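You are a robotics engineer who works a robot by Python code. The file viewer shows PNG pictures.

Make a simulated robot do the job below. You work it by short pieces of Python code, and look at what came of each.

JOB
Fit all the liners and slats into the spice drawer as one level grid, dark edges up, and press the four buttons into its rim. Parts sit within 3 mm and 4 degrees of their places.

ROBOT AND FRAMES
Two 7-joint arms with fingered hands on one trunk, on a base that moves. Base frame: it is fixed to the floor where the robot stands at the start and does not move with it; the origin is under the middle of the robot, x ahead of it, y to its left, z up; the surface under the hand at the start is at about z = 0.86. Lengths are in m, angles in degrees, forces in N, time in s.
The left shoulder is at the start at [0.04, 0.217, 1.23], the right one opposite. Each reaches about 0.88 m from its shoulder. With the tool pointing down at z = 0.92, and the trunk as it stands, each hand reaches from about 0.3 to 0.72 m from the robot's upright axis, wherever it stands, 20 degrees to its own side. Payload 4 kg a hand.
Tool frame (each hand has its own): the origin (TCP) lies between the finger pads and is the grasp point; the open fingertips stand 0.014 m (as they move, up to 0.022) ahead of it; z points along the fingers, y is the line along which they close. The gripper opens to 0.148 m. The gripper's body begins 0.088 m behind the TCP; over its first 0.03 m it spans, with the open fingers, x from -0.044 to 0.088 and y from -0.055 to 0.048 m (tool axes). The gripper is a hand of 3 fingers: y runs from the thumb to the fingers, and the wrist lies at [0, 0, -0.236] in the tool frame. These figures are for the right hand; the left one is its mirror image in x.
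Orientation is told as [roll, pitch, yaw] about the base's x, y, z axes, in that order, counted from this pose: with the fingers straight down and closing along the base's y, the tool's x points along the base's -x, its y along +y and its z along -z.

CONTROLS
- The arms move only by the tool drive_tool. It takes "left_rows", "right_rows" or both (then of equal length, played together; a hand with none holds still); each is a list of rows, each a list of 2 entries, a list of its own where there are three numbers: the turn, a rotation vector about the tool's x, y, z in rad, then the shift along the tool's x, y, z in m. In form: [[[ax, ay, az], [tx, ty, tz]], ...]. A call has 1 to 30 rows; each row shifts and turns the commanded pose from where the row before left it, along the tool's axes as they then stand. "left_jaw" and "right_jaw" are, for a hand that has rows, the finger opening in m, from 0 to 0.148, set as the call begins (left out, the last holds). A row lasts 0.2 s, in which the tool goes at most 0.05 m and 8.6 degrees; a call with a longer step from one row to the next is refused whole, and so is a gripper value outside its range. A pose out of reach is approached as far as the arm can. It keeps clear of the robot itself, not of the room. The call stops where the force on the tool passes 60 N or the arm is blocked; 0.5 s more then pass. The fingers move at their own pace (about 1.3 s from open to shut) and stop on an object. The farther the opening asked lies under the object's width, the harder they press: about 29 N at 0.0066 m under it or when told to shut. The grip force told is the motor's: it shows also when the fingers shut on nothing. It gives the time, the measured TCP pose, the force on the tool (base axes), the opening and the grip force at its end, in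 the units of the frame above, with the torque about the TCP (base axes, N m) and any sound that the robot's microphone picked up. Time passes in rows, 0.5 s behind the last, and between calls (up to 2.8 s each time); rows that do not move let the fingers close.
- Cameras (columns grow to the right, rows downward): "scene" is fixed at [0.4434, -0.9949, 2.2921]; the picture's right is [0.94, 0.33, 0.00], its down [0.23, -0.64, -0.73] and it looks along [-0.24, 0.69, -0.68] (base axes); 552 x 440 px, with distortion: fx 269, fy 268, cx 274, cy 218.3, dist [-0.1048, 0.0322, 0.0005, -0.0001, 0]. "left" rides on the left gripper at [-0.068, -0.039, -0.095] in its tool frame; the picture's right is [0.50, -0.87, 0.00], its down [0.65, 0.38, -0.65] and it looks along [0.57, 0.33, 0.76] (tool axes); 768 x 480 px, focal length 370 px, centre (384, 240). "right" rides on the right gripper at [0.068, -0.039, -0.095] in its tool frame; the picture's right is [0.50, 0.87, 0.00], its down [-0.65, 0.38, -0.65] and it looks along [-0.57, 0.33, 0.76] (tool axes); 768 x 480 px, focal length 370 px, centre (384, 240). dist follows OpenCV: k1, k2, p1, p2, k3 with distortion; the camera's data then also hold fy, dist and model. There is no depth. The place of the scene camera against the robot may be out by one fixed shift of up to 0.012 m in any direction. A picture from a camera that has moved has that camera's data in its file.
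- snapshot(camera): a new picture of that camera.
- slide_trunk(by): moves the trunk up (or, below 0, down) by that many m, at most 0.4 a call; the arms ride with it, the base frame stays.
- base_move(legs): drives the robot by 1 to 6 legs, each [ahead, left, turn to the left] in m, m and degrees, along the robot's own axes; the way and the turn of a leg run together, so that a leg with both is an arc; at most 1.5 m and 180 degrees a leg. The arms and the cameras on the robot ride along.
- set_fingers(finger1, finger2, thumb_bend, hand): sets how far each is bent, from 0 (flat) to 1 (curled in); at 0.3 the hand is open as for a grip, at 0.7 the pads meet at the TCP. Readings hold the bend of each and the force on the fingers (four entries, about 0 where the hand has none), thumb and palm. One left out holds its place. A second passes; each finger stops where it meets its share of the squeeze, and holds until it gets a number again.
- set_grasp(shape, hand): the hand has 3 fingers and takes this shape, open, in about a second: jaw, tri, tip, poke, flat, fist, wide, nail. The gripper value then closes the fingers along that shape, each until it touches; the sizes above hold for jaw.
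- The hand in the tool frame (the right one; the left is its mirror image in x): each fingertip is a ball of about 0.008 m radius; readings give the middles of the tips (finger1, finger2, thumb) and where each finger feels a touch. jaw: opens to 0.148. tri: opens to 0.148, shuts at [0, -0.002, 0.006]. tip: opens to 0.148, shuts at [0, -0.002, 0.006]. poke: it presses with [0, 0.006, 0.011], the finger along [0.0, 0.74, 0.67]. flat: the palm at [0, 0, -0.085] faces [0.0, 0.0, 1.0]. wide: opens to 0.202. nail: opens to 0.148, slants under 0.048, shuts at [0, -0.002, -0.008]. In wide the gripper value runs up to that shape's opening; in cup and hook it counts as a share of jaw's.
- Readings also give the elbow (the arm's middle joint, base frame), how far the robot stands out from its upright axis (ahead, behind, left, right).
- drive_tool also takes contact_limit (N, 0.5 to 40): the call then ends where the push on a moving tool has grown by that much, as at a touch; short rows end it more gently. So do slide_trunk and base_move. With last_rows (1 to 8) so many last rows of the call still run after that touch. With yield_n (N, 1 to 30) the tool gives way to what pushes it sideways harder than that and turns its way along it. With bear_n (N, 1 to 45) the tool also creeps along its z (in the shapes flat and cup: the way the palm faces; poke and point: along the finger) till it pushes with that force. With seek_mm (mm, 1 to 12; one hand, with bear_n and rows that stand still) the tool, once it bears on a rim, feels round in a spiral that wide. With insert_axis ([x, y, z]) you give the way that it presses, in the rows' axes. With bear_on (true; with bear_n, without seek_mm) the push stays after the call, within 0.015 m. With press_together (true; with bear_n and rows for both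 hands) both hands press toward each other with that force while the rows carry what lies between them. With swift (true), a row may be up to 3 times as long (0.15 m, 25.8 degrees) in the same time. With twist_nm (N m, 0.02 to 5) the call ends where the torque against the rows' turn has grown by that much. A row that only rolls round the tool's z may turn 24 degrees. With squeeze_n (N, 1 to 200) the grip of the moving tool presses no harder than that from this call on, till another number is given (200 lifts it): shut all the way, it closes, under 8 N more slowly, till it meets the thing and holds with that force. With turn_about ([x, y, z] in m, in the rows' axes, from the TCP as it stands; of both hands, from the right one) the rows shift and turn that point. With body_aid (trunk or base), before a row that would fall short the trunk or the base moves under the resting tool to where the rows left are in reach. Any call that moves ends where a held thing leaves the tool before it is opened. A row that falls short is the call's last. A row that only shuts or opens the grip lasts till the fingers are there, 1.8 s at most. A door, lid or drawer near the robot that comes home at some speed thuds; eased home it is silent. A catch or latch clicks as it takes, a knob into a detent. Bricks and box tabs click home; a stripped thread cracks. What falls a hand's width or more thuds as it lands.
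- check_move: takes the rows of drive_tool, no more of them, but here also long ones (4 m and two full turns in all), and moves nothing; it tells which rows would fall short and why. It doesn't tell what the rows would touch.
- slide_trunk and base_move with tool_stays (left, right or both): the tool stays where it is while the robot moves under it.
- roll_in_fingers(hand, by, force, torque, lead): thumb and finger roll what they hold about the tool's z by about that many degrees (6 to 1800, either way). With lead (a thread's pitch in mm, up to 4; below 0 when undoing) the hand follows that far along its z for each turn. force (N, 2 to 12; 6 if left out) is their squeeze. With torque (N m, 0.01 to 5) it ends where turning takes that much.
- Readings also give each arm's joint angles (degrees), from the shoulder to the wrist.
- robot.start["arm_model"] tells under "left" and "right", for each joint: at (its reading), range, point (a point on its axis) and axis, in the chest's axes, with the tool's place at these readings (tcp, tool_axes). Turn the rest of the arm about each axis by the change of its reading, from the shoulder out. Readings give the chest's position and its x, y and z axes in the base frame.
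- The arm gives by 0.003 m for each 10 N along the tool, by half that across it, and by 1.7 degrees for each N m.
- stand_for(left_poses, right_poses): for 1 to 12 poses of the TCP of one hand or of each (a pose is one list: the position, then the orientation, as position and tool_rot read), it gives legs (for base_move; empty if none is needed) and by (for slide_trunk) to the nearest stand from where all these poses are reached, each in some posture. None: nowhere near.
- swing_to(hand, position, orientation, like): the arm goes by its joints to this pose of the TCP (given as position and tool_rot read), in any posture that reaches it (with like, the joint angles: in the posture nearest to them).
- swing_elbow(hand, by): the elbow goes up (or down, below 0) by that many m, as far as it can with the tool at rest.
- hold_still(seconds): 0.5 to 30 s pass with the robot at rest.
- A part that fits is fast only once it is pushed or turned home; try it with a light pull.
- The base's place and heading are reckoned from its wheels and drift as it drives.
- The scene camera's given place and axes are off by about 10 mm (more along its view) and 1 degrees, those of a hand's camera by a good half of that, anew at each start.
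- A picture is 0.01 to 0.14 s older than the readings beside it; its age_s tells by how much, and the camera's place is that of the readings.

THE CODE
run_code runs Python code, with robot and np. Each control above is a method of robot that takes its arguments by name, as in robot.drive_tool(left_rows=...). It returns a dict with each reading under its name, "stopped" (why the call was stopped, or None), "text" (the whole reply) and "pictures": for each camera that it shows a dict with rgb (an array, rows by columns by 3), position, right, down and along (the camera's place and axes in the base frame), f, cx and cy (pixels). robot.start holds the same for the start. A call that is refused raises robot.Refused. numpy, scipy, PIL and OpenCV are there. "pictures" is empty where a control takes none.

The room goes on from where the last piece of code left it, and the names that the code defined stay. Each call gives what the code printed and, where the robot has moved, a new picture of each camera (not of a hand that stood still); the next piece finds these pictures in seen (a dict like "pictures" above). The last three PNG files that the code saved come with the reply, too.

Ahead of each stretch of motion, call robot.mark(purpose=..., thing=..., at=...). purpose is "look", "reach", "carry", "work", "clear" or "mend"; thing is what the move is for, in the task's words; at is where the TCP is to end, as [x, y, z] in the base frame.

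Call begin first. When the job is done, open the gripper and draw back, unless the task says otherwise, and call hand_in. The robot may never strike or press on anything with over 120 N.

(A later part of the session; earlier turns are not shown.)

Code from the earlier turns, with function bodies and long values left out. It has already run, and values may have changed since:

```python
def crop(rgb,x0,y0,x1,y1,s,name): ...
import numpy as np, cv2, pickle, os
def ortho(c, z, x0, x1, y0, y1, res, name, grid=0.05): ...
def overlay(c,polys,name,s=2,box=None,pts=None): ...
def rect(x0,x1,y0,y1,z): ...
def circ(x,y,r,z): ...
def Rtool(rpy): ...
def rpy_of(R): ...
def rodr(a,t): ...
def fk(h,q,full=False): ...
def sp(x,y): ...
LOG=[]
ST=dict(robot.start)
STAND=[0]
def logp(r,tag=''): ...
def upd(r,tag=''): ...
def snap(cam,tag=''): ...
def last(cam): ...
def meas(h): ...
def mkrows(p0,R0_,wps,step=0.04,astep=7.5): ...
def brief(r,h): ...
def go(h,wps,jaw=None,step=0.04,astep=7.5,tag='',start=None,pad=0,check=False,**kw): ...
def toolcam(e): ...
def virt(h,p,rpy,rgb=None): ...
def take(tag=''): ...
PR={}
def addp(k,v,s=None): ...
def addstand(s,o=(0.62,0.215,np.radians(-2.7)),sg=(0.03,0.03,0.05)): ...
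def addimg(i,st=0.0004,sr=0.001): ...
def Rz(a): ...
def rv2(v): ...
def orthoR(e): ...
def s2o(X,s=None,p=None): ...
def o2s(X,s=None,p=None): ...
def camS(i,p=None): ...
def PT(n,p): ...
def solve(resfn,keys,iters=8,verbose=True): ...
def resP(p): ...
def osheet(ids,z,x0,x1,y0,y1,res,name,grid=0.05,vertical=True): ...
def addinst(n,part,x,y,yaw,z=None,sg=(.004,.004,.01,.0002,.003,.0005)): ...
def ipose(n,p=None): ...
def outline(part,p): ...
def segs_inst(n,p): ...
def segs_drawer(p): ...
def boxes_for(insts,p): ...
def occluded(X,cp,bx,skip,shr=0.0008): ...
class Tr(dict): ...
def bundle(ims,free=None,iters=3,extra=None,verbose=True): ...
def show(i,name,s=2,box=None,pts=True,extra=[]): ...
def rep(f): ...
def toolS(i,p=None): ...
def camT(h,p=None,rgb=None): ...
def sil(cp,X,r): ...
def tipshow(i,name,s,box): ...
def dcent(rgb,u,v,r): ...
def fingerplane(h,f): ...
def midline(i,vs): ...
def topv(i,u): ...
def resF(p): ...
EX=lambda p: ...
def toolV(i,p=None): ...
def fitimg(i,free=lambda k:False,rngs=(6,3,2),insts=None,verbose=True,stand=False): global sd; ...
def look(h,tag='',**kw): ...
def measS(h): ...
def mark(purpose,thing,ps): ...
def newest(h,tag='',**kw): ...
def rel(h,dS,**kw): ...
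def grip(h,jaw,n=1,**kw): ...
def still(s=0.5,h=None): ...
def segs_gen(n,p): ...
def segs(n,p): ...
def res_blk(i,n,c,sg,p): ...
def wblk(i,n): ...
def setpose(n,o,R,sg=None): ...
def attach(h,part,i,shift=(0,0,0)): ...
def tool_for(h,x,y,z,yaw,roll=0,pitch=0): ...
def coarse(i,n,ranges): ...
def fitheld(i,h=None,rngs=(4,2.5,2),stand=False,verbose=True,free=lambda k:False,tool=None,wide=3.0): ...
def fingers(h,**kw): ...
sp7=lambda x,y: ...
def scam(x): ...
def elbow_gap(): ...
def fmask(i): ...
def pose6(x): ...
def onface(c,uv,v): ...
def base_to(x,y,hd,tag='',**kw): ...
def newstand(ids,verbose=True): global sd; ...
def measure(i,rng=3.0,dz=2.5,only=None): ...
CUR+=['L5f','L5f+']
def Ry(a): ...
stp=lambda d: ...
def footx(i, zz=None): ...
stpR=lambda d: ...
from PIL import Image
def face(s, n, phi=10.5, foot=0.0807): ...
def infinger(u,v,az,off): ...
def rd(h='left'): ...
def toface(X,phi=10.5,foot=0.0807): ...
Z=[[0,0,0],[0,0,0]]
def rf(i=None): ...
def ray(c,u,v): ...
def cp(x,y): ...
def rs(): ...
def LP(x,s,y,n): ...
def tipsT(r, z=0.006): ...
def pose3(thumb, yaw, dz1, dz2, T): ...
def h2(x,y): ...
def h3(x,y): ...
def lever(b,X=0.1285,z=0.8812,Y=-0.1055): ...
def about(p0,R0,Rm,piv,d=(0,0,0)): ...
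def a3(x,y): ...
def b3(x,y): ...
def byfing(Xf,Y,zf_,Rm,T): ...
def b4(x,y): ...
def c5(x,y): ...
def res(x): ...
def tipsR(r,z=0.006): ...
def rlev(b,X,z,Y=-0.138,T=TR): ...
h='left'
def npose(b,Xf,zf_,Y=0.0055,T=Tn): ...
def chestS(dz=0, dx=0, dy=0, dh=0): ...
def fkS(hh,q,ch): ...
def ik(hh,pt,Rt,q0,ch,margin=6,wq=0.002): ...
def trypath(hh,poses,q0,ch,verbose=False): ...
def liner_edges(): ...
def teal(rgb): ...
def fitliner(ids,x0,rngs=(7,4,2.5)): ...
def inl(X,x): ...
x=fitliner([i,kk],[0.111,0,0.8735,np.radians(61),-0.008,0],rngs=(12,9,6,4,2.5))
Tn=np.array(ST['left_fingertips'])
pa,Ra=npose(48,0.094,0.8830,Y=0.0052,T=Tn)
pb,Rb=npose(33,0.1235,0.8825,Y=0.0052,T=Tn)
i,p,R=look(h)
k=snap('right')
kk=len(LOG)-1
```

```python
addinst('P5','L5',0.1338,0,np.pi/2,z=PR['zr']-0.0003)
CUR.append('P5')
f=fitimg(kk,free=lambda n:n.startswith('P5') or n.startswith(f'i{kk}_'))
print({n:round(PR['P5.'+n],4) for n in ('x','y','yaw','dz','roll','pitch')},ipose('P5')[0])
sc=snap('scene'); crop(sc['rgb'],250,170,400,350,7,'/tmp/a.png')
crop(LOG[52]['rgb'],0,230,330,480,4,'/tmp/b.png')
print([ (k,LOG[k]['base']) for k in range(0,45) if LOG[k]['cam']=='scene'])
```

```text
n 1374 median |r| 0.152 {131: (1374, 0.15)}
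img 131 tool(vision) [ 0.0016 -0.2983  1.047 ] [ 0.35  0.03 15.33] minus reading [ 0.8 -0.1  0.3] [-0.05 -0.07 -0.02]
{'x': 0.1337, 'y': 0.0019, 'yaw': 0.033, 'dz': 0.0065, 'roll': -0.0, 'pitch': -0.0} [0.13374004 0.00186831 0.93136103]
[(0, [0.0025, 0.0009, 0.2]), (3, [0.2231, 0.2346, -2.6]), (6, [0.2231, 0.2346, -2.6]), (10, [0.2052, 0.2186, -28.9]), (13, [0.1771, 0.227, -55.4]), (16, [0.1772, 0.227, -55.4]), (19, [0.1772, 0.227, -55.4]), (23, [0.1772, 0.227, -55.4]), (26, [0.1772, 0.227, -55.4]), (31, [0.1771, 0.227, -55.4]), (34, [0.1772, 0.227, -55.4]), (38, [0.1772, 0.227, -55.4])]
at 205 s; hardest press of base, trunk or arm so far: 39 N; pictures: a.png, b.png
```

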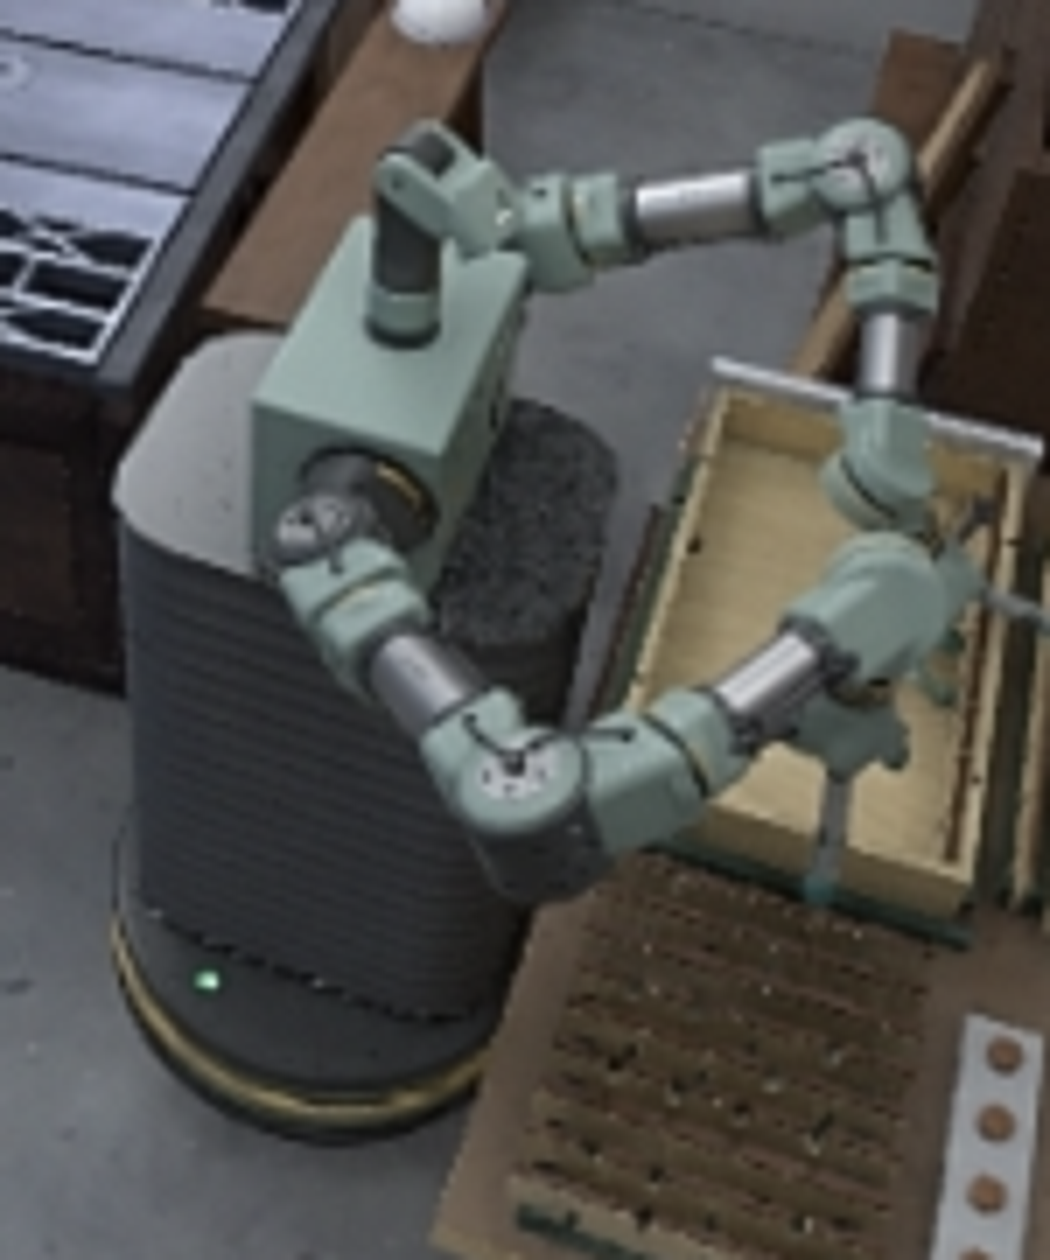

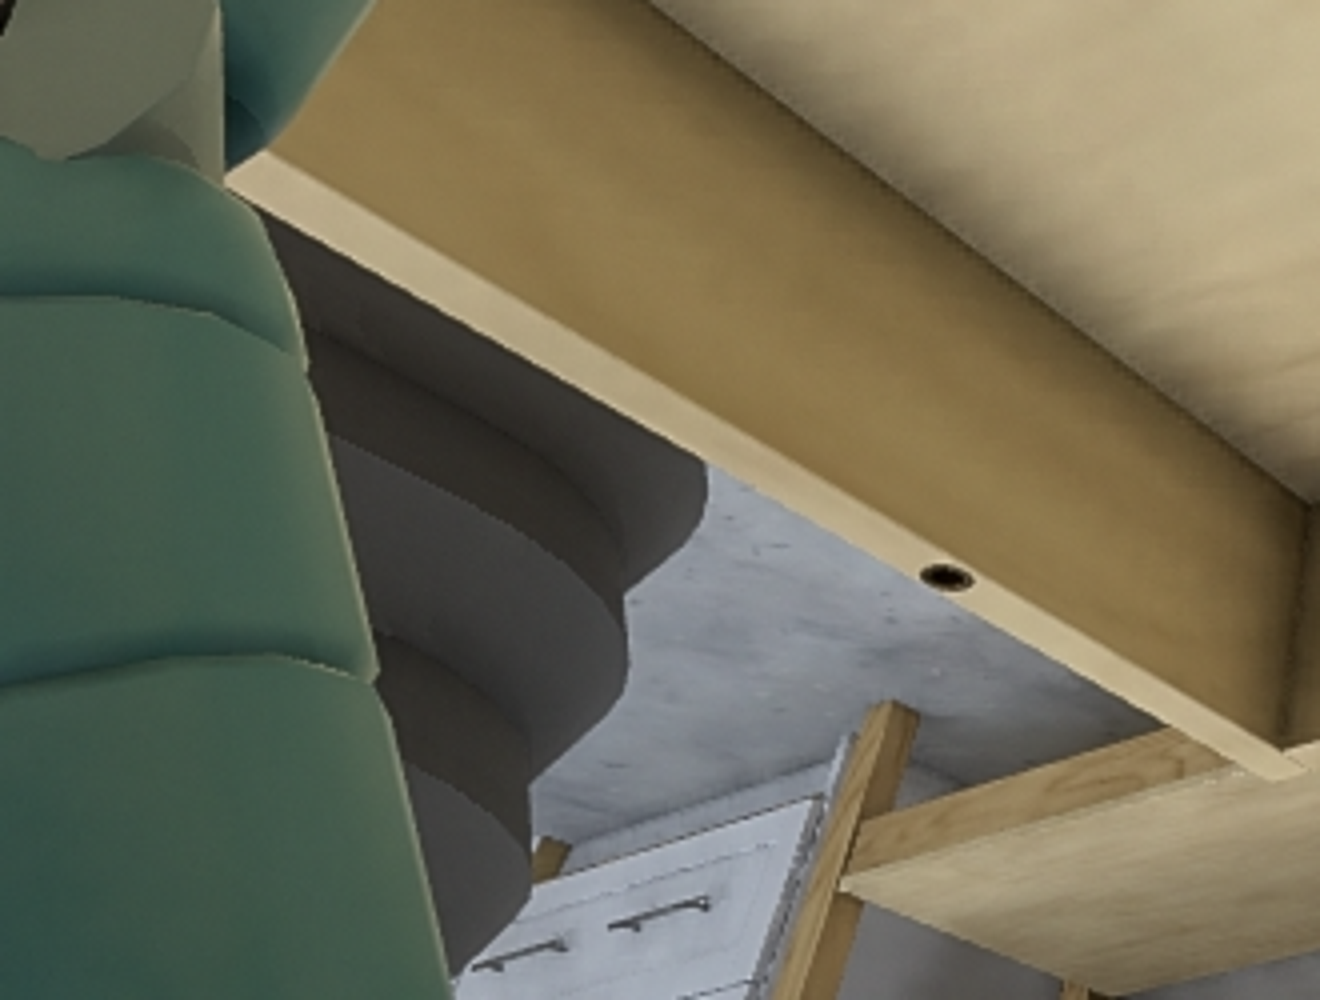

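```python
addinst('P5','L5',0.1338,0,90,z=PR['zr']-0.0003)
print(ipose('P5'))
f=fitimg(kk,free=lambda n:n.startswith('P5') or n.startswith(f'i{kk}_'))
f=fitimg(i,free=lambda n:n.startswith('P5') or n.startswith(f'i{i}_'))
f=bundle([i,kk],free=lambda n:n.startswith('P5') or n.startswith(f'i{i}_') or n.startswith(f'i{kk}_'))
print({n:round(PR['P5.'+n],4) for n in ('x','y','yaw','dz','roll','pitch')},ipose('P5')[0])
ids=[k for k in range(0,13) if LOG[k]['cam']!='scene']; print([(k,LOG[k]['cam']) for k in ids])
osheet([1,2,4,5,7,8],0.86,-0.35,0.1,-0.75,0.45,0.002,'/tmp/a.png')
```

```text
(array([0.1338    , 0.        , 0.93135383]), array([[ 6.123234e-17, -1.000000e+00,  0.000000e+00],
       [ 1.000000e+00,  6.123234e-17,  0.000000e+00],
       [ 0.000000e+00,  0.000000e+00,  1.000000e+00]]))
n 1526 median |r| 0.145 {131: (1526, 0.14)}
img 131 tool(vision) [ 0.0016 -0.2983  1.047 ] [ 0.35  0.03 15.33] minus reading [ 0.8 -0.1  0.3] [-0.05 -0.07 -0.02]
n 990 median |r| 0.260 {130: (990, 0.26)}
img 130 tool(vision) [0.1301 0.0072 0.8982] [-32.94   0.1   89.97] minus reading [ 1.1 -1.7 -1.2] [-0.04  0.1   0.12]
n 2516 median |r| 0.210 {130: (990, 0.4), 131: (1526, 0.15)}
{'x': 0.134, 'y': -0.0, 'yaw': 1.569, 'dz': 0.0059, 'roll': -0.0007, 'pitch': -0.0002} [ 1.34024391e-01 -2.46469671e-05  9.30771410e-01]
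[(1, 'right'), (2, 'left'), (4, 'right'), (5, 'left'), (7, 'right'), (8, 'left'), (9, 'right'), (11, 'right'), (12, 'left')]
at 205 s; hardest press of base, trunk or arm so far: 39 N; pictures: a.png
```

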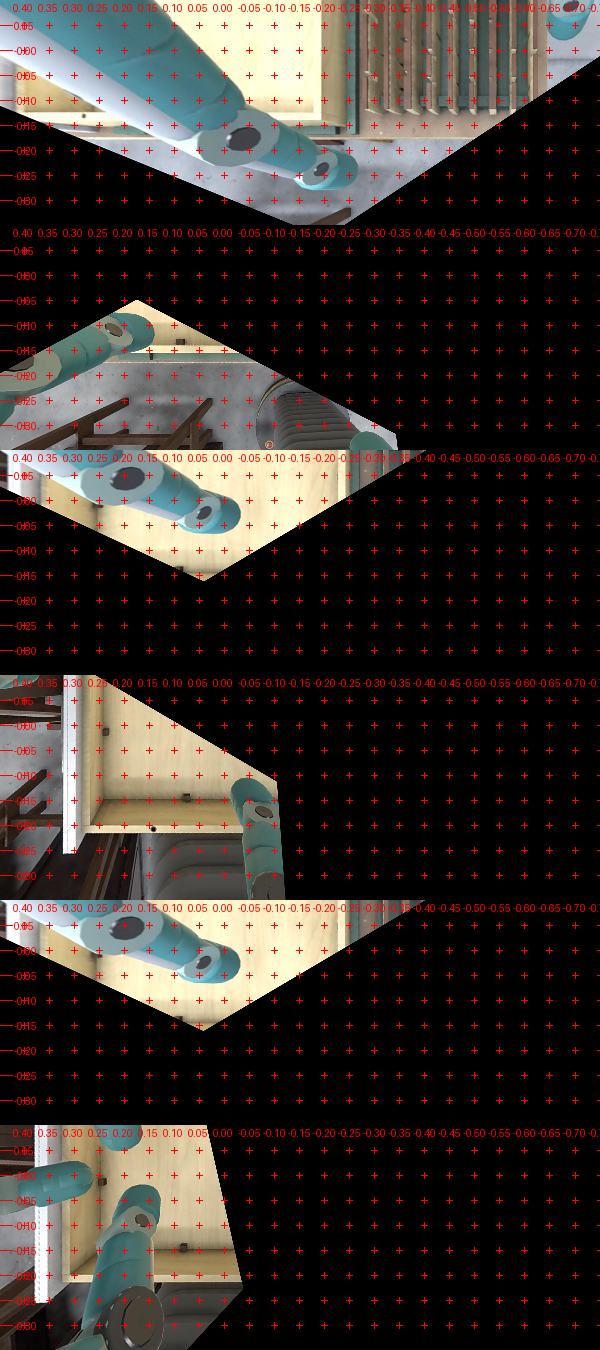

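```python
h='left'
p,R=toolV(i)
mark('clear','long liner',p+np.array([-0.012,0,0.125]))
r=go(h,[(p+np.array([-0.012,0,0.004]),R)],start=(p,R))
r=robot.slide_trunk(by=0.115); upd(r); brief(r,h)
bx,by,bh=ST['robot x, y, heading']
b=o2s(np.array([bx,by,0.])); print(b)
tgt=s2o(np.array([-0.411,b[1],0.])); print(tgt)
mark('reach','long liner',np.array([0.226,0.005,0.955]))
r=base_to(tgt[0],tgt[1],-3.05)
ids=take('standA'); print(ids,ST['robot x, y, heading'],ST['text'][-400:])
```

```text
t 205.7 left [0.7454, 0.2237, 0.9028] [-33.0, 0.1, 87.0] F [0.1, 0.7, 0.7] T [0.01, 0.02, -0.02] w 0.1122 gf 0.0 q [118.4, 12.7, -123.5, 107.8, -126.3, 69.9, 82.7] chest z 1.079 stopped: stopped in row 1 (left hand): the held thing left the tool; the commanded pose is now the measured one
    left joints allow a turn about the tool's z of: [270.0, -120.0]
    hardest press of base, trunk or arm so far: 39 N
    stops so far: 4
    stopped in row 1 (left hand): the held thing left the tool; the commanded pose is now the measured one
t 207.8 left [0.7455, 0.2238, 1.0147] [-32.9, 0.0, 87.0] F [0.5, -0.1, -1.0] T [-0.02, 0.01, -0.01] w 0.1132 gf 0.1 q [118.2, 12.7, -123.4, 107.8, -126.5, 69.9, 82.7] chest z 1.1946 stopped: None
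    hardest press of base, trunk or arm so far: 39 N
    stops so far: 4
[-0.44631858 -0.02057334  0.        ]
[0.21206862 0.22172203 0.        ]
leg [0.035 0.    0.55 ] -> [0.2133, 0.222, -3.0] stopped None elbow gap 0.173
t 209.6 left [0.7799, 0.227, 1.0169] [-33.2, 0.1, 87.7] F [0.9, 0.1, -0.2] T [-0.02, 0.01, 0.0] w 0.1131 gf 0.1 q [118.4, 12.7, -123.4, 108.0, -126.5, 70.0, 82.8] chest z 1.1935 stopped: None
    hardest press of base, trunk or arm so far: 39 N
    stops so far: 4
t 209.6 right [0.6467, -0.0742, 1.1618] [0.4, 0.0, 12.9] F [-0.1, -0.9, 0.4] T [0.01, 0.0, 0.01] w 0.1461 gf 0.0 q [119.3, 49.1, -93.6, 101.6, -114.5, 130.7, 81.3] chest z 1.1935 stopped: None
    hardest press of base, trunk or arm so far: 39 N
    stops so far: 4
logged [(133, 'scene'), (134, 'right'), (135, 'left')]
None [0.2133, 0.222, -3.0] -93.6, 101.6, -114.5, 130.7, 81.3]
right_elbow: [0.4565, -0.2651, 1.3218]
trunk travel left (down, up): [-0.365, 0.141]
robot x, y, heading: [0.2133, 0.222, -3.0]
stands out: [0.661, 0.276, 0.338, 0.544]
chest position: [0.2158, 0.2192, 1.1935]
chest axes: [[0.9985, -0.0547, -0.0033], [0.0547, 0.9985, 0.0012], [0.0032, -0.0014, 1.0]]
hardest press of base, trunk or arm so far: 39 N
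stops so far: 4
at 210 s; hardest press of base, trunk or arm so far: 39 N; pictures: scene, right, left
```

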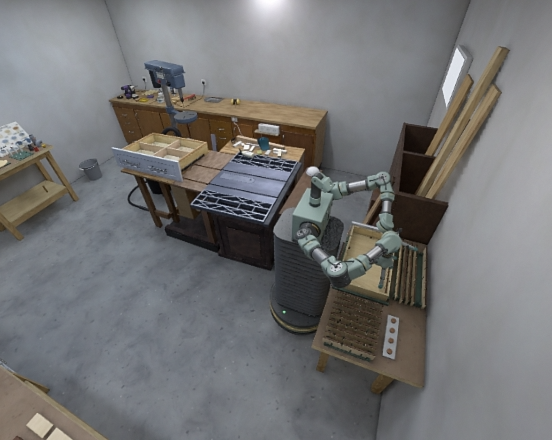

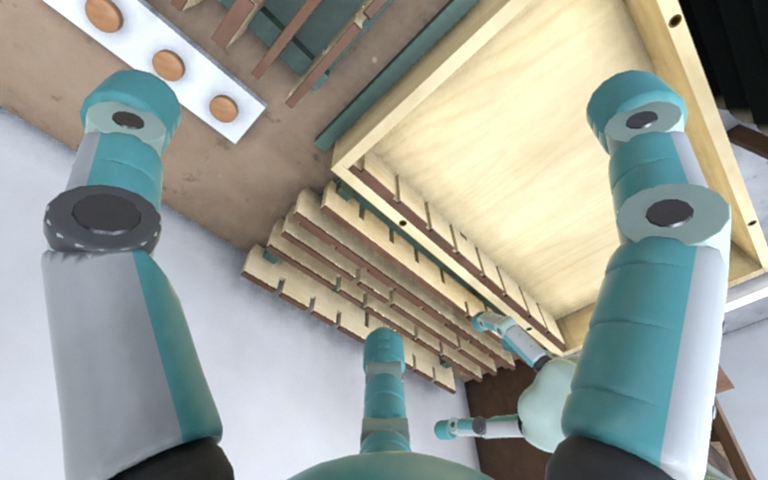

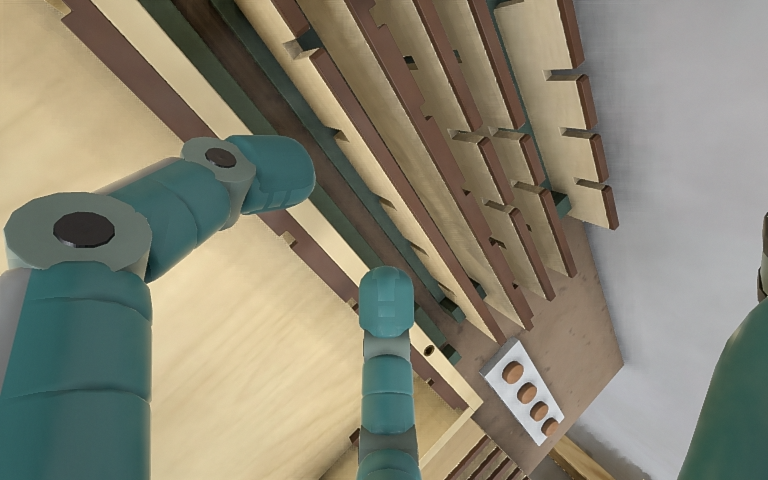

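```python
newstand([134,135])
print({k:round(v,4) for k,v in PR.items() if k.startswith(f's{STAND[0]}_')})
def Ry_(b): return Ry(b)
def gpose(inst,along,yawt,dz,off=0.005,tilt=0):
    o,Ro=ipose(inst)[:2]
    ax=Ro[:,0]; ax=ax*np.sign(ax[np.argmax(np.abs(ax))])
    Rt=Ry(-tilt)@Rtool([0,0,yawt])
    return o+ax*along+Rtool([0,0,yawt])[:,1]*off+np.array([0,0,dz]),Rt
pg_,Rg=gpose('L2',0.005,90,0.026)
p,R=toolV(135)
wp=[(pg_,Rg)]
rr=go(h,wp+[(pg_-np.array([0,0,0.026]),Rg),(pg_+np.array([0,0,0.055]),Rg)],start=(p,R),check=True)
mark('reach','long liner',pg_)
if 'every row' in rr['text']:
    r=go(h,wp,start=(p,R),jaw=0.024,squeeze_n=200)
    rd(); i,p,R=look(h); rs()
```

```text
n 2510 median |r| 0.213 {134: (1516, 0.15), 135: (994, 0.43)}
s5_x 0.6223(0.0005); s5_y 0.2212(0.0005); s5_a -0.0520(0.0009)
{'s5_x': 0.6223, 's5_y': 0.2212, 's5_a': -0.052}
9 left hand would fall short: row 5, 8, 9 (row 5: the arm is stretched; short by 0.005 m and 2.0 degrees; no clear posture reaches the last pose from here; it does with the base 0.1 m ahead and 0.0 to the left; it does with the tool turned by [-1.0, -30.0, 0.0] degrees about the base axes; with body_aid the robot looks for a place from which the rows are in reach)
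left fingertips at the last pose, as now bent (base frame): [[0.861, 0.249, 1.12], [0.859, 0.194, 1.119], [0.984, 0.217, 1.134]]
at 210 s; hardest press of base, trunk or arm so far: 39 N; pictures: scene
```

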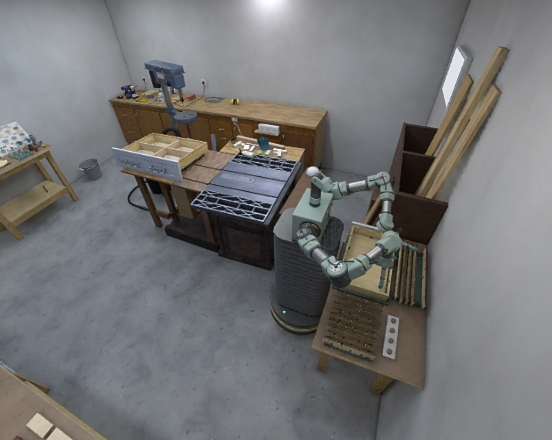

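```python
print(p,rpy_of(R),measS('left')[0],pg_,LOG[135]['tcp'],LOG[135]['cam'],LOG[135]['stand'],toolS(135)[0],toolS(134)[0],measS('right')[0])
rr=robot.check_move(left_rows=[Z]); print(rr['text'])
```

```text
[0.13005079 0.00738603 0.89819613] [-32.96148933   0.12657701  89.88503726] [0.15708594 0.01402537 1.0169    ] [0.22580244 0.00494298 0.95114083] [0.7799 0.227  1.0169] left 5 [0.15708594 0.01402537 1.0169    ] [ 0.039729   -0.29369371  1.1618    ] [ 0.039729   -0.29369371  1.1618    ]
every row is in reach
left fingertips at the last pose, as now bent (base frame): [[0.771, 0.255, 1.004], [0.769, 0.2, 1.003], [0.866, 0.224, 1.083]]
at 210 s; hardest press of base, trunk or arm so far: 39 N; pictures: scene
```

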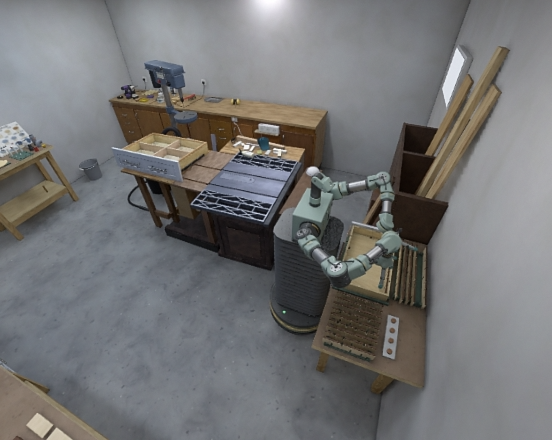

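```python
print(toolV(135)[0],toolV(134)[0],toolV(130)[0])
print({k:round(v,4) for k,v in PR.items() if k.startswith('i135') or k.startswith('i134')})
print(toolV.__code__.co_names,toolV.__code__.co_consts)
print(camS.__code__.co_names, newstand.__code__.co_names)
print(LOG[135]['position'],LOG[130]['position'],LOG[135]['id'],LOG[134]['position'])
Image.fromarray(LOG[135]['rgb']).save('/tmp/a.png')
```

```text
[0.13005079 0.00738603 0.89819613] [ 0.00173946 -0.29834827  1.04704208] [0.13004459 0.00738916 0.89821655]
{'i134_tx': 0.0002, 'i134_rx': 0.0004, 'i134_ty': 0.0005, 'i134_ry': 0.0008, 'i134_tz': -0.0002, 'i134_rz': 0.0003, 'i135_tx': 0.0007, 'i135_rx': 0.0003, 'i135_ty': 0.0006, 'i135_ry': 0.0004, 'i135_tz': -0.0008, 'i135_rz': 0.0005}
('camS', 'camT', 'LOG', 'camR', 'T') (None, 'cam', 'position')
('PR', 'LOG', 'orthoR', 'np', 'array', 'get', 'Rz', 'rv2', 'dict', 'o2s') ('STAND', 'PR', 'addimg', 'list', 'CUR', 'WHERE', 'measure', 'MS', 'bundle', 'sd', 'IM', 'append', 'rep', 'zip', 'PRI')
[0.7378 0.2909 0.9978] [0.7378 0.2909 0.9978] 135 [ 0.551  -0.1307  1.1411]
at 210 s; hardest press of base, trunk or arm so far: 39 N; pictures: a.png
```

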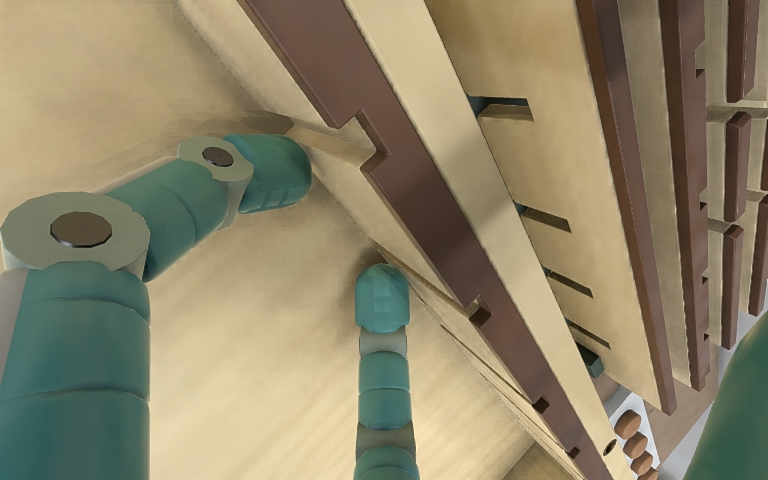

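```python
def restand():
    a=snap('right')['id']; b=snap('left')['id']; newstand([a,b]); return a,b
for k in (134,135):
    LOG[k]['stand']=4
ir,il=restand()
p,R=toolV(il); print(p,measS('left')[0],toolV(ir)[0],measS('right')[0])
wp=[(pg_,Rg)]
rr=go(h,wp+[(pg_-np.array([0,0,0.026]),Rg),(pg_+np.array([0,0,0.055]),Rg)],start=(p,R),check=True)
mark('reach','long liner',pg_)
if 'every row' in rr['text']:
    r=go(h,wp,start=(p,R),jaw=0.024,squeeze_n=200)
    rd(); i,p,R=look(h); rs()
```

```text
n 3503 median |r| 0.253 {136: (1518, 0.16), 137: (1985, 0.31)}
s5_x 0.6223(0.0005); s5_y 0.2217(0.0005); s5_a -0.0520(0.0009)
[0.15601172 0.01256737 1.01560202] [0.15711259 0.01343206 1.0169    ] [ 0.03944967 -0.29433519  1.16101146] [ 0.03973977 -0.29428096  1.1618    ]
9 every row is in reach
left fingertips at the last pose, as now bent (base frame): [[0.835, 0.244, 1.002], [0.833, 0.189, 1.001], [0.958, 0.21, 1.015]]
t 211.4 left [0.8506, 0.2159, 0.9537] [0.4, -0.3, 86.9] F [0.4, 0.0, -0.1] T [-0.01, 0.01, -0.02] w 0.028 gf 10.0 q [99.9, -2.2, -122.1, 42.2, -86.1, 92.1, 10.4] chest z 1.1925 stopped: None
    left joints allow a turn about the tool's z of: [180.0, -160.0]
    hardest press of base, trunk or arm so far: 39 N
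    stops so far: 4
tips [[-0.0129, 0.0067, 0.0035], [0.0113, 0.0075, 0.0038], [0.0008, -0.0219, 0.0041]] w 0.028 ff [0.1, 0.1, 0.0, 0.1, 0.1, 0.0] bend [0.67, 0.68, 0.61]
n 1147 median |r| 0.474 {138: (1147, 0.47)}
img 138 tool(vision) [0.2273 0.0048 0.9527] [ 0.48 -0.23 89.78] minus reading [-1.  -1.2 -1. ] [ 0.08  0.07 -0.1 ]
tip [0.2206 0.0177 0.9493]
tip [ 0.2197 -0.0064  0.9489]
tip [0.2492 0.0039 0.9484]
at 211 s; hardest press of base, trunk or arm so far: 39 N; pictures: scene, left
```

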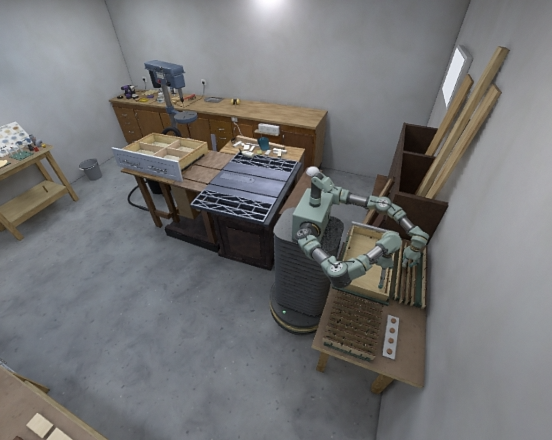

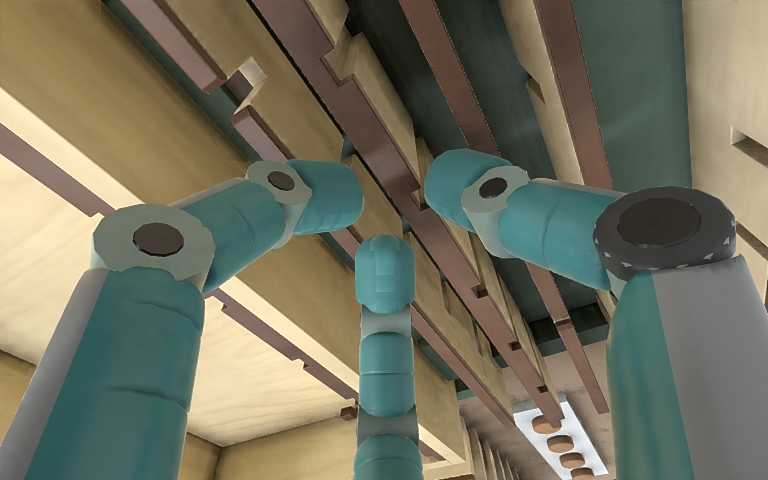

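```python
pa,Ra=gpose('L2',0.005,90,0.0175)
mark('reach','long liner',gpose('L2',0.005,90,0.001)[0])
r=go(h,[(pa,Ra,0.004)],start=(p,R),pad=1)
rd(); i,p,R=look(h); rs()
```

```text
t 213.6 left [0.8471, 0.216, 0.9424] [-0.3, 0.1, 87.3] F [0.7, 0.4, 0.6] T [0.01, 0.02, 0.04] w 0.0238 gf 0.0 q [99.6, -0.6, -121.5, 46.2, -86.7, 88.7, 14.7] chest z 1.1925 stopped: None
    left joints allow a turn about the tool's z of: [180.0, -160.0]
    hardest press of base, trunk or arm so far: 39 N
    stops so far: 4
tips [[-0.0166, 0.0106, 0.0058], [0.0172, 0.01, 0.0059], [-0.0002, -0.0201, 0.007]] w 0.0238 ff [0.1, 0.0, 0.0, 0.1, 0.0, 0.0] bend [0.64, 0.64, 0.64]
n 1123 median |r| 0.323 {139: (1123, 0.32)}
img 139 tool(vision) [0.2241 0.0052 0.9424] [-0.86  0.24 90.57] minus reading [-0.7 -0.8 -0. ] [-0.56  0.14  0.29]
tip [0.2134 0.0217 0.9363]
tip [ 0.2144 -0.0121  0.9364]
tip [0.2443 0.0056 0.9357]
at 214 s; hardest press of base, trunk or arm so far: 39 N; pictures: scene, left
```

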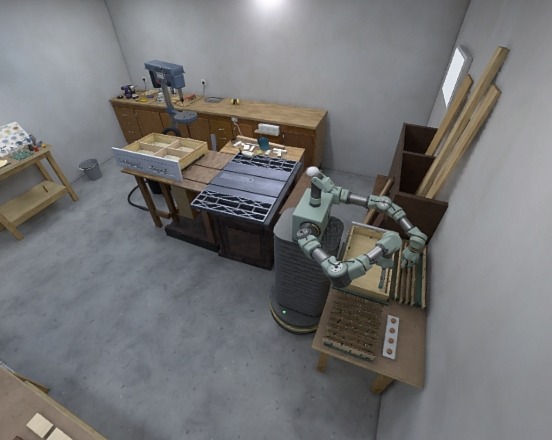

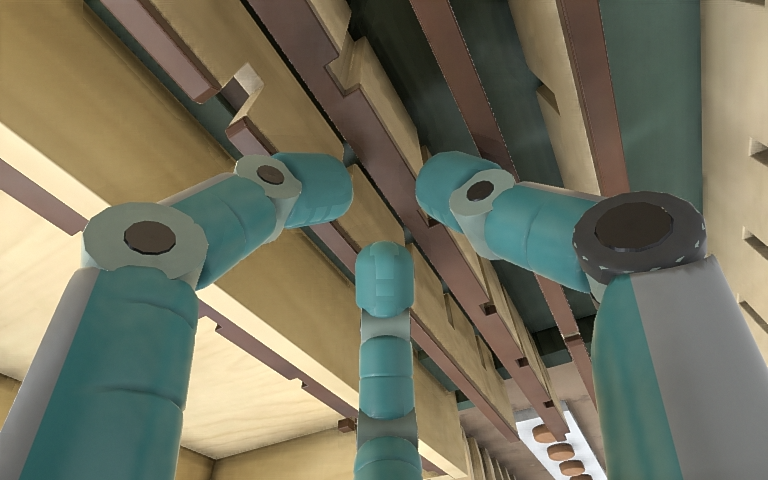

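```python
show(i,'/tmp/a.png')
```

```text
at 214 s; hardest press of base, trunk or arm so far: 39 N; pictures: a.png
```

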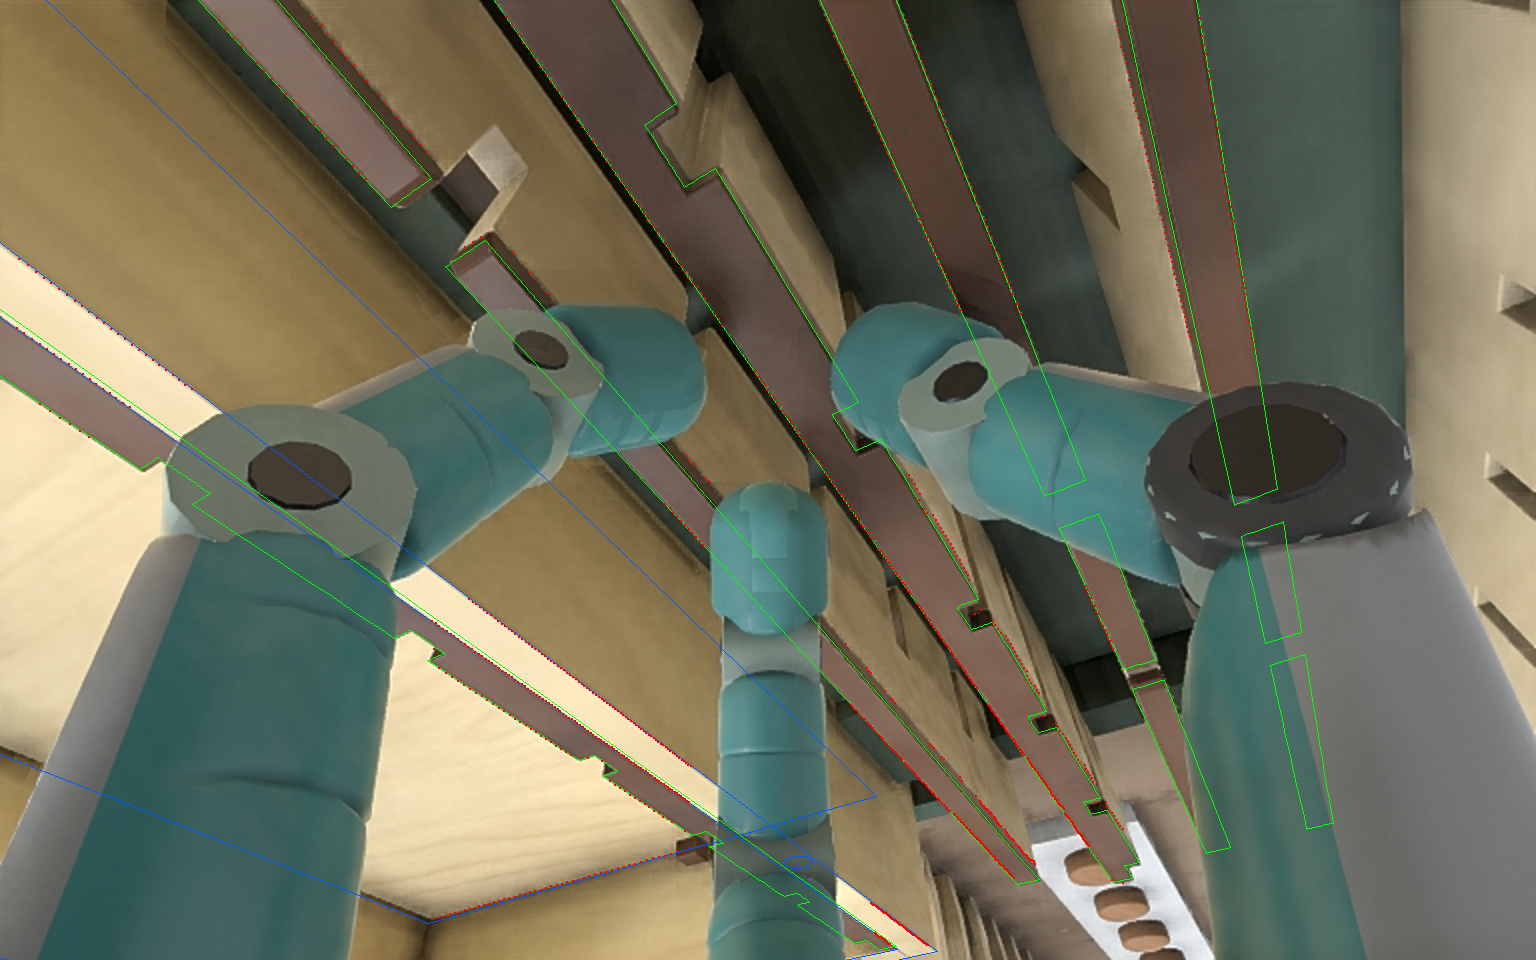

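```python
p,R=(toolV(i)[0]+measS(h)[0])/2,measS(h)[1]
pa,Ra=gpose('L2',0.005,90,0.000)
r=go(h,[(pa,Ra,0.004)],start=(p,R),contact_limit=5)
rd(); i,p,R=look(h); rs()
```

```text
t 215.4 left [0.8511, 0.2161, 0.925] [0.1, 0.0, 87.0] F [-0.5, -0.1, 1.2] T [-0.02, -0.07, 0.02] w 0.0238 gf 0.0 q [97.1, -1.9, -121.9, 42.4, -86.7, 88.7, 12.2] chest z 1.1925 stopped: None
    left joints allow a turn about the tool's z of: [180.0, -160.0]
    hardest press of base, trunk or arm so far: 39 N
    stops so far: 4
tips [[-0.0166, 0.0106, 0.0058], [0.0172, 0.01, 0.0059], [-0.0004, -0.0195, 0.006]] w 0.0238 ff [0.1, 0.1, 0.0, 0.1, 0.8, 0.0] bend [0.64, 0.64, 0.64]
left_touch: [-, -, [-0.0012, -0.032, -0.001]]
n 585 median |r| 0.314 {140: (585, 0.31)}
img 140 tool(vision) [0.2282 0.0056 0.925 ] [-0.21  0.   89.95] minus reading [-0.6 -0.6 -0. ] [-0.31  0.   -0.02]
tip [0.2177 0.0222 0.9191]
tip [ 0.2182 -0.0116  0.919 ]
tip [0.2477 0.006  0.919 ]
touch [0.2602 0.0068 0.9261]
at 215 s; hardest press of base, trunk or arm so far: 39 N; pictures: scene, left
```

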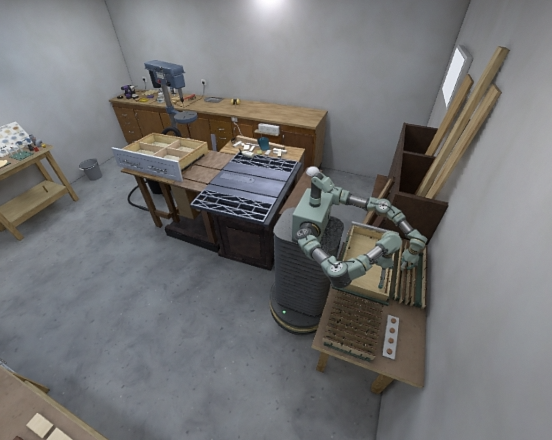

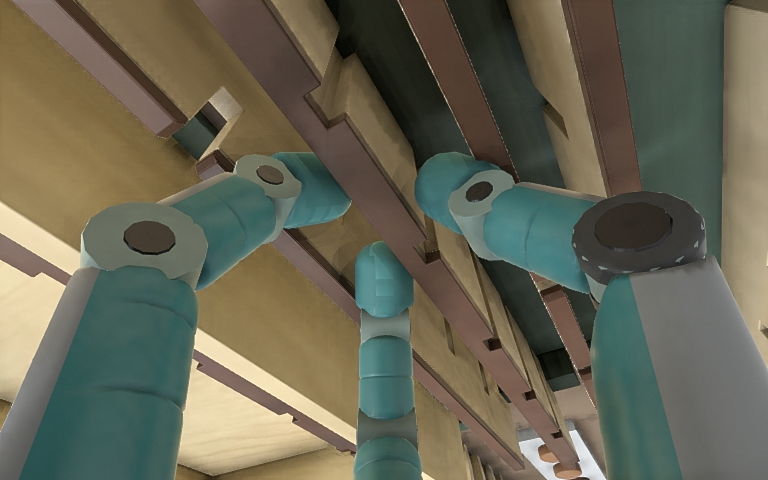

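```python
r=go(h,[(p+np.array([-0.0035,0,-0.0005]),R,0.002)],start=(p,R),jaw=0.0,pad=3)
rd(); i,p,R=look(h); rs()
```

```text
t 216.6 left [0.8485, 0.2155, 0.9233] [0.0, 0.0, 87.0] F [2.6, 0.0, 0.5] T [-0.01, -0.08, -0.03] w 0.0157 gf 28.8 q [97.6, -1.0, -121.7, 45.3, -87.0, 87.5, 14.5] chest z 1.1933 stopped: None
    left joints allow a turn about the tool's z of: [180.0, -160.0]
    hardest press of base, trunk or arm so far: 39 N
    stops so far: 4
tips [[-0.0051, 0.0057, 0.0024], [0.0056, 0.0057, 0.0022], [0.0001, -0.0153, 0.005]] w 0.0157 ff [24.8, 0.0, 0.0, 0.1, 28.6, 0.1] bend [0.71, 0.71, 0.65]
left_touch: [[-0.0024, 0.0036, 0.0009], -, [-0.0003, -0.0109, 0.0058]]
n 551 median |r| 0.380 {141: (551, 0.38)}
img 141 tool(vision) [0.2247 0.0055 0.9233] [-0.47  0.15 90.16] minus reading [-1.5  0.  -0. ] [-0.47  0.15  0.18]
tip [0.219  0.0106 0.9208]
tip [ 2.19e-01 -1.00e-04  9.21e-01]
tip [0.24   0.0055 0.9184]
touch [0.2211 0.0079 0.9223]
touch [0.2356 0.0058 0.9176]
at 217 s; hardest press of base, trunk or arm so far: 39 N; pictures: scene, left
```

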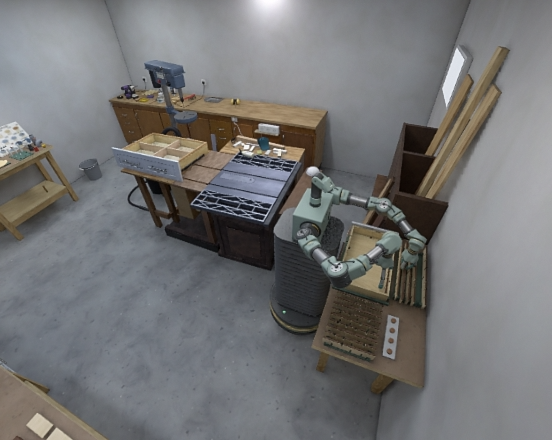

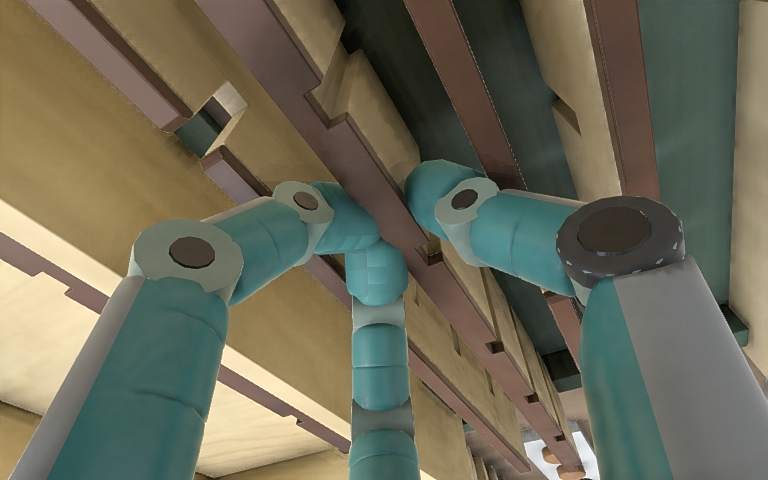

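```python
mark('reach','long liner',p+np.array([0.002,0,0.001]))
r=go(h,[(p+np.array([0.0025,0,0.0010]),R,0.002)],start=(p,R),jaw=0.024,squeeze_n=29)
rd()
r=fingers(h,thumb_bend=0.8)
rd(); i,p,R=look(h); rs()
```

```text
t 217.6 left [0.8485, 0.2164, 0.9264] [0.1, 0.0, 87.1] F [0.8, 0.4, 0.9] T [-0.02, -0.02, -0.03] w 0.0259 gf 0.0 q [97.5, -1.4, -121.7, 43.9, -86.8, 88.3, 13.3] chest z 1.1932 stopped: None
    left joints allow a turn about the tool's z of: [180.0, -160.0]
    hardest press of base, trunk or arm so far: 39 N
    stops so far: 4
tips [[-0.0193, 0.0105, 0.0056], [0.0192, 0.0092, 0.0067], [-0.0007, -0.0215, 0.0058]] w 0.0259 ff [0.6, 0.2, 0.0, 0.1, 0.1, 0.0] bend [0.62, 0.62, 0.63]
left_touch: [[-0.0289, 0.0234, -0.0002], -, -]
t 218.7 left [0.8549, 0.2161, 0.9242] [-0.2, -0.1, 86.9] F [14.5, -2.4, 0.1] T [0.01, 0.07, 0.01] w 0.0132 gf 17.9 q [97.5, -1.5, -121.8, 43.6, -87.0, 87.9, 13.3] chest z 1.193 stopped: None
    hardest press of base, trunk or arm so far: 39 N
    stops so far: 4
   tips [[-0.0174, 0.0163, 0.0076], [0.0179, 0.0162, 0.0069], [0.0004, -0.0067, 0.0029]] ff [5.3, 5.6, 0.0, 0.0, 24.0, 0.1] bend [0.62, 0.61, 0.68] [[-0.017, 0.0112, 0.0057], [0.0185, 0.0106, 0.0057], [0.0006, -0.0014, 0.0033]]
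tips [[-0.0174, 0.0163, 0.0076], [0.0179, 0.0162, 0.0069], [0.0004, -0.0067, 0.0029]] w 0.0132 ff [5.3, 5.6, 0.0, 0.0, 24.0, 0.1] bend [0.62, 0.61, 0.68]
left_touch: [[-0.017, 0.0112, 0.0057], [0.0185, 0.0106, 0.0057], [0.0006, -0.0014, 0.0033]]
n 503 median |r| 0.691 {142: (503, 0.69)}
img 142 tool(vision) [0.2319 0.0056 0.9232] [-1.500e-01  1.000e-02  8.985e+01] minus reading [-0.6 -0.8 -1. ] [ 0.05  0.11 -0.02]
tip [0.2157 0.0231 0.9156]
tip [ 0.2157 -0.0122  0.9163]
tip [0.2386 0.0052 0.9204]
touch [0.2208 0.0227 0.9175]
touch [ 0.2213 -0.0128  0.9175]
touch [0.2333 0.005  0.9199]
at 219 s; hardest press of base, trunk or arm so far: 39 N; pictures: scene, left
```

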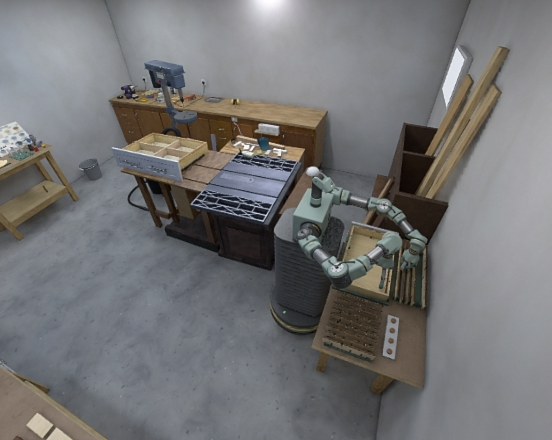

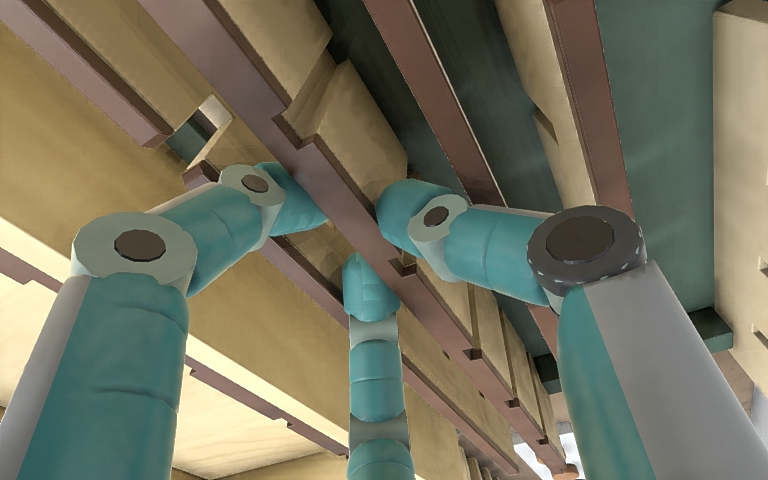

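```python
r=still(2.5,h)
rd(); i,p,R=look(h); rs()
```

```text
t 221.2 left [0.855, 0.2162, 0.9242] [-0.2, -0.1, 86.9] F [15.0, -3.8, 0.3] T [0.02, 0.08, 0.05] w 0.0132 gf 17.7 q [97.5, -1.4, -121.7, 43.7, -87.0, 87.9, 13.3] chest z 1.193 stopped: None
    hardest press of base, trunk or arm so far: 39 N
    stops so far: 4
   tips [[-0.0172, 0.0172, 0.0068], [0.0175, 0.0175, 0.0074], [0.0002, -0.0049, 0.0011]] ff [5.2, 5.3, 0.0, 0.0, 24.7, 0.1] bend [0.62, 0.61, 0.68]
tips [[-0.0172, 0.0172, 0.0068], [0.0175, 0.0175, 0.0074], [0.0002, -0.0049, 0.0011]] w 0.0132 ff [5.2, 5.3, 0.0, 0.0, 24.7, 0.1] bend [0.62, 0.61, 0.68]
left_touch: [[-0.0169, 0.0107, 0.0062], [0.0175, 0.0117, 0.0063], [-0.0002, -0.0008, 0.0024]]
n 408 median |r| 0.636 {143: (408, 0.63)}
img 143 tool(vision) [0.2316 0.0048 0.9224] [ 9.000e-02 -2.000e-02  8.973e+01] minus reading [-1.1 -1.8 -1.8] [ 0.29  0.08 -0.14]
tip [0.2144 0.0221 0.9156]
tip [ 0.214  -0.0126  0.915 ]
tip [0.2365 0.0045 0.9213]
touch [0.2209 0.0217 0.9162]
touch [ 0.2198 -0.0127  0.9161]
touch [0.2324 0.005  0.92  ]
at 221 s; hardest press of base, trunk or arm so far: 39 N; pictures: scene
```

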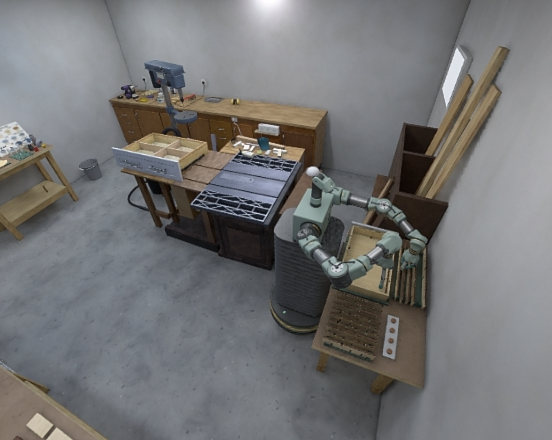

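```python
r=fingers(h,finger1=0.645,finger2=0.645)
r=still(1.5,h)
rd(); i,p,R=look(h); rs()
```

```text
t 222.3 left [0.851, 0.2162, 0.9246] [0.0, -0.1, 87.0] F [7.0, -2.5, -0.9] T [-0.03, 0.06, 0.03] w 0.0119 gf 30.6 q [97.5, -1.4, -121.7, 43.8, -86.9, 88.1, 13.3] chest z 1.1929 stopped: None
    hardest press of base, trunk or arm so far: 39 N
    stops so far: 4
   tips [[-0.0159, 0.0121, 0.0074], [0.0176, 0.012, 0.0072], [0.0012, -0.0088, 0.003]] ff [13.5, 13.6, 0.0, 0.1, 34.0, 0.0] bend [0.63, 0.63, 0.67] [[-0.0164, 0.0069, 0.0062], [0.0166, 0.0068, 0.0064], [0.0, -0.004, 0.004]]
t 223.8 left [0.851, 0.2162, 0.9246] [0.0, -0.1, 87.0] F [7.3, -0.9, 0.1] T [-0.06, 0.08, 0.0] w 0.0119 gf 31.3 q [97.4, -1.5, -121.8, 43.6, -86.9, 88.2, 13.1] chest z 1.1929 stopped: None
    hardest press of base, trunk or arm so far: 39 N
    stops so far: 4
   tips [[-0.0159, 0.0121, 0.0074], [0.0176, 0.012, 0.0072], [0.0012, -0.0088, 0.003]] ff [13.7, 13.7, 0.0, 0.0, 33.9, 0.1] bend [0.63, 0.63, 0.67]
tips [[-0.0159, 0.0121, 0.0074], [0.0176, 0.012, 0.0072], [0.0012, -0.0088, 0.003]] w 0.0119 ff [13.7, 13.7, 0.0, 0.0, 33.9, 0.1] bend [0.63, 0.63, 0.67]
left_touch: [[-0.0154, 0.0067, 0.0067], [0.0171, 0.0072, 0.0069], [-0.0002, -0.0039, 0.0047]]
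n 524 median |r| 0.374 {144: (524, 0.37)}
img 144 tool(vision) [0.2287 0.0049 0.9241] [-0.13  0.09 89.98] minus reading [-0.  -1.4 -0.5] [-0.13  0.19 -0.  ]
tip [0.2166 0.0208 0.9167]
tip [ 0.2167 -0.0127  0.9169]
tip [0.2375 0.0037 0.9211]
touch [0.222  0.0203 0.9174]
touch [ 0.2215 -0.0122  0.9172]
touch [0.2326 0.0051 0.9194]
at 224 s; hardest press of base, trunk or arm so far: 39 N; pictures: scene, left
```

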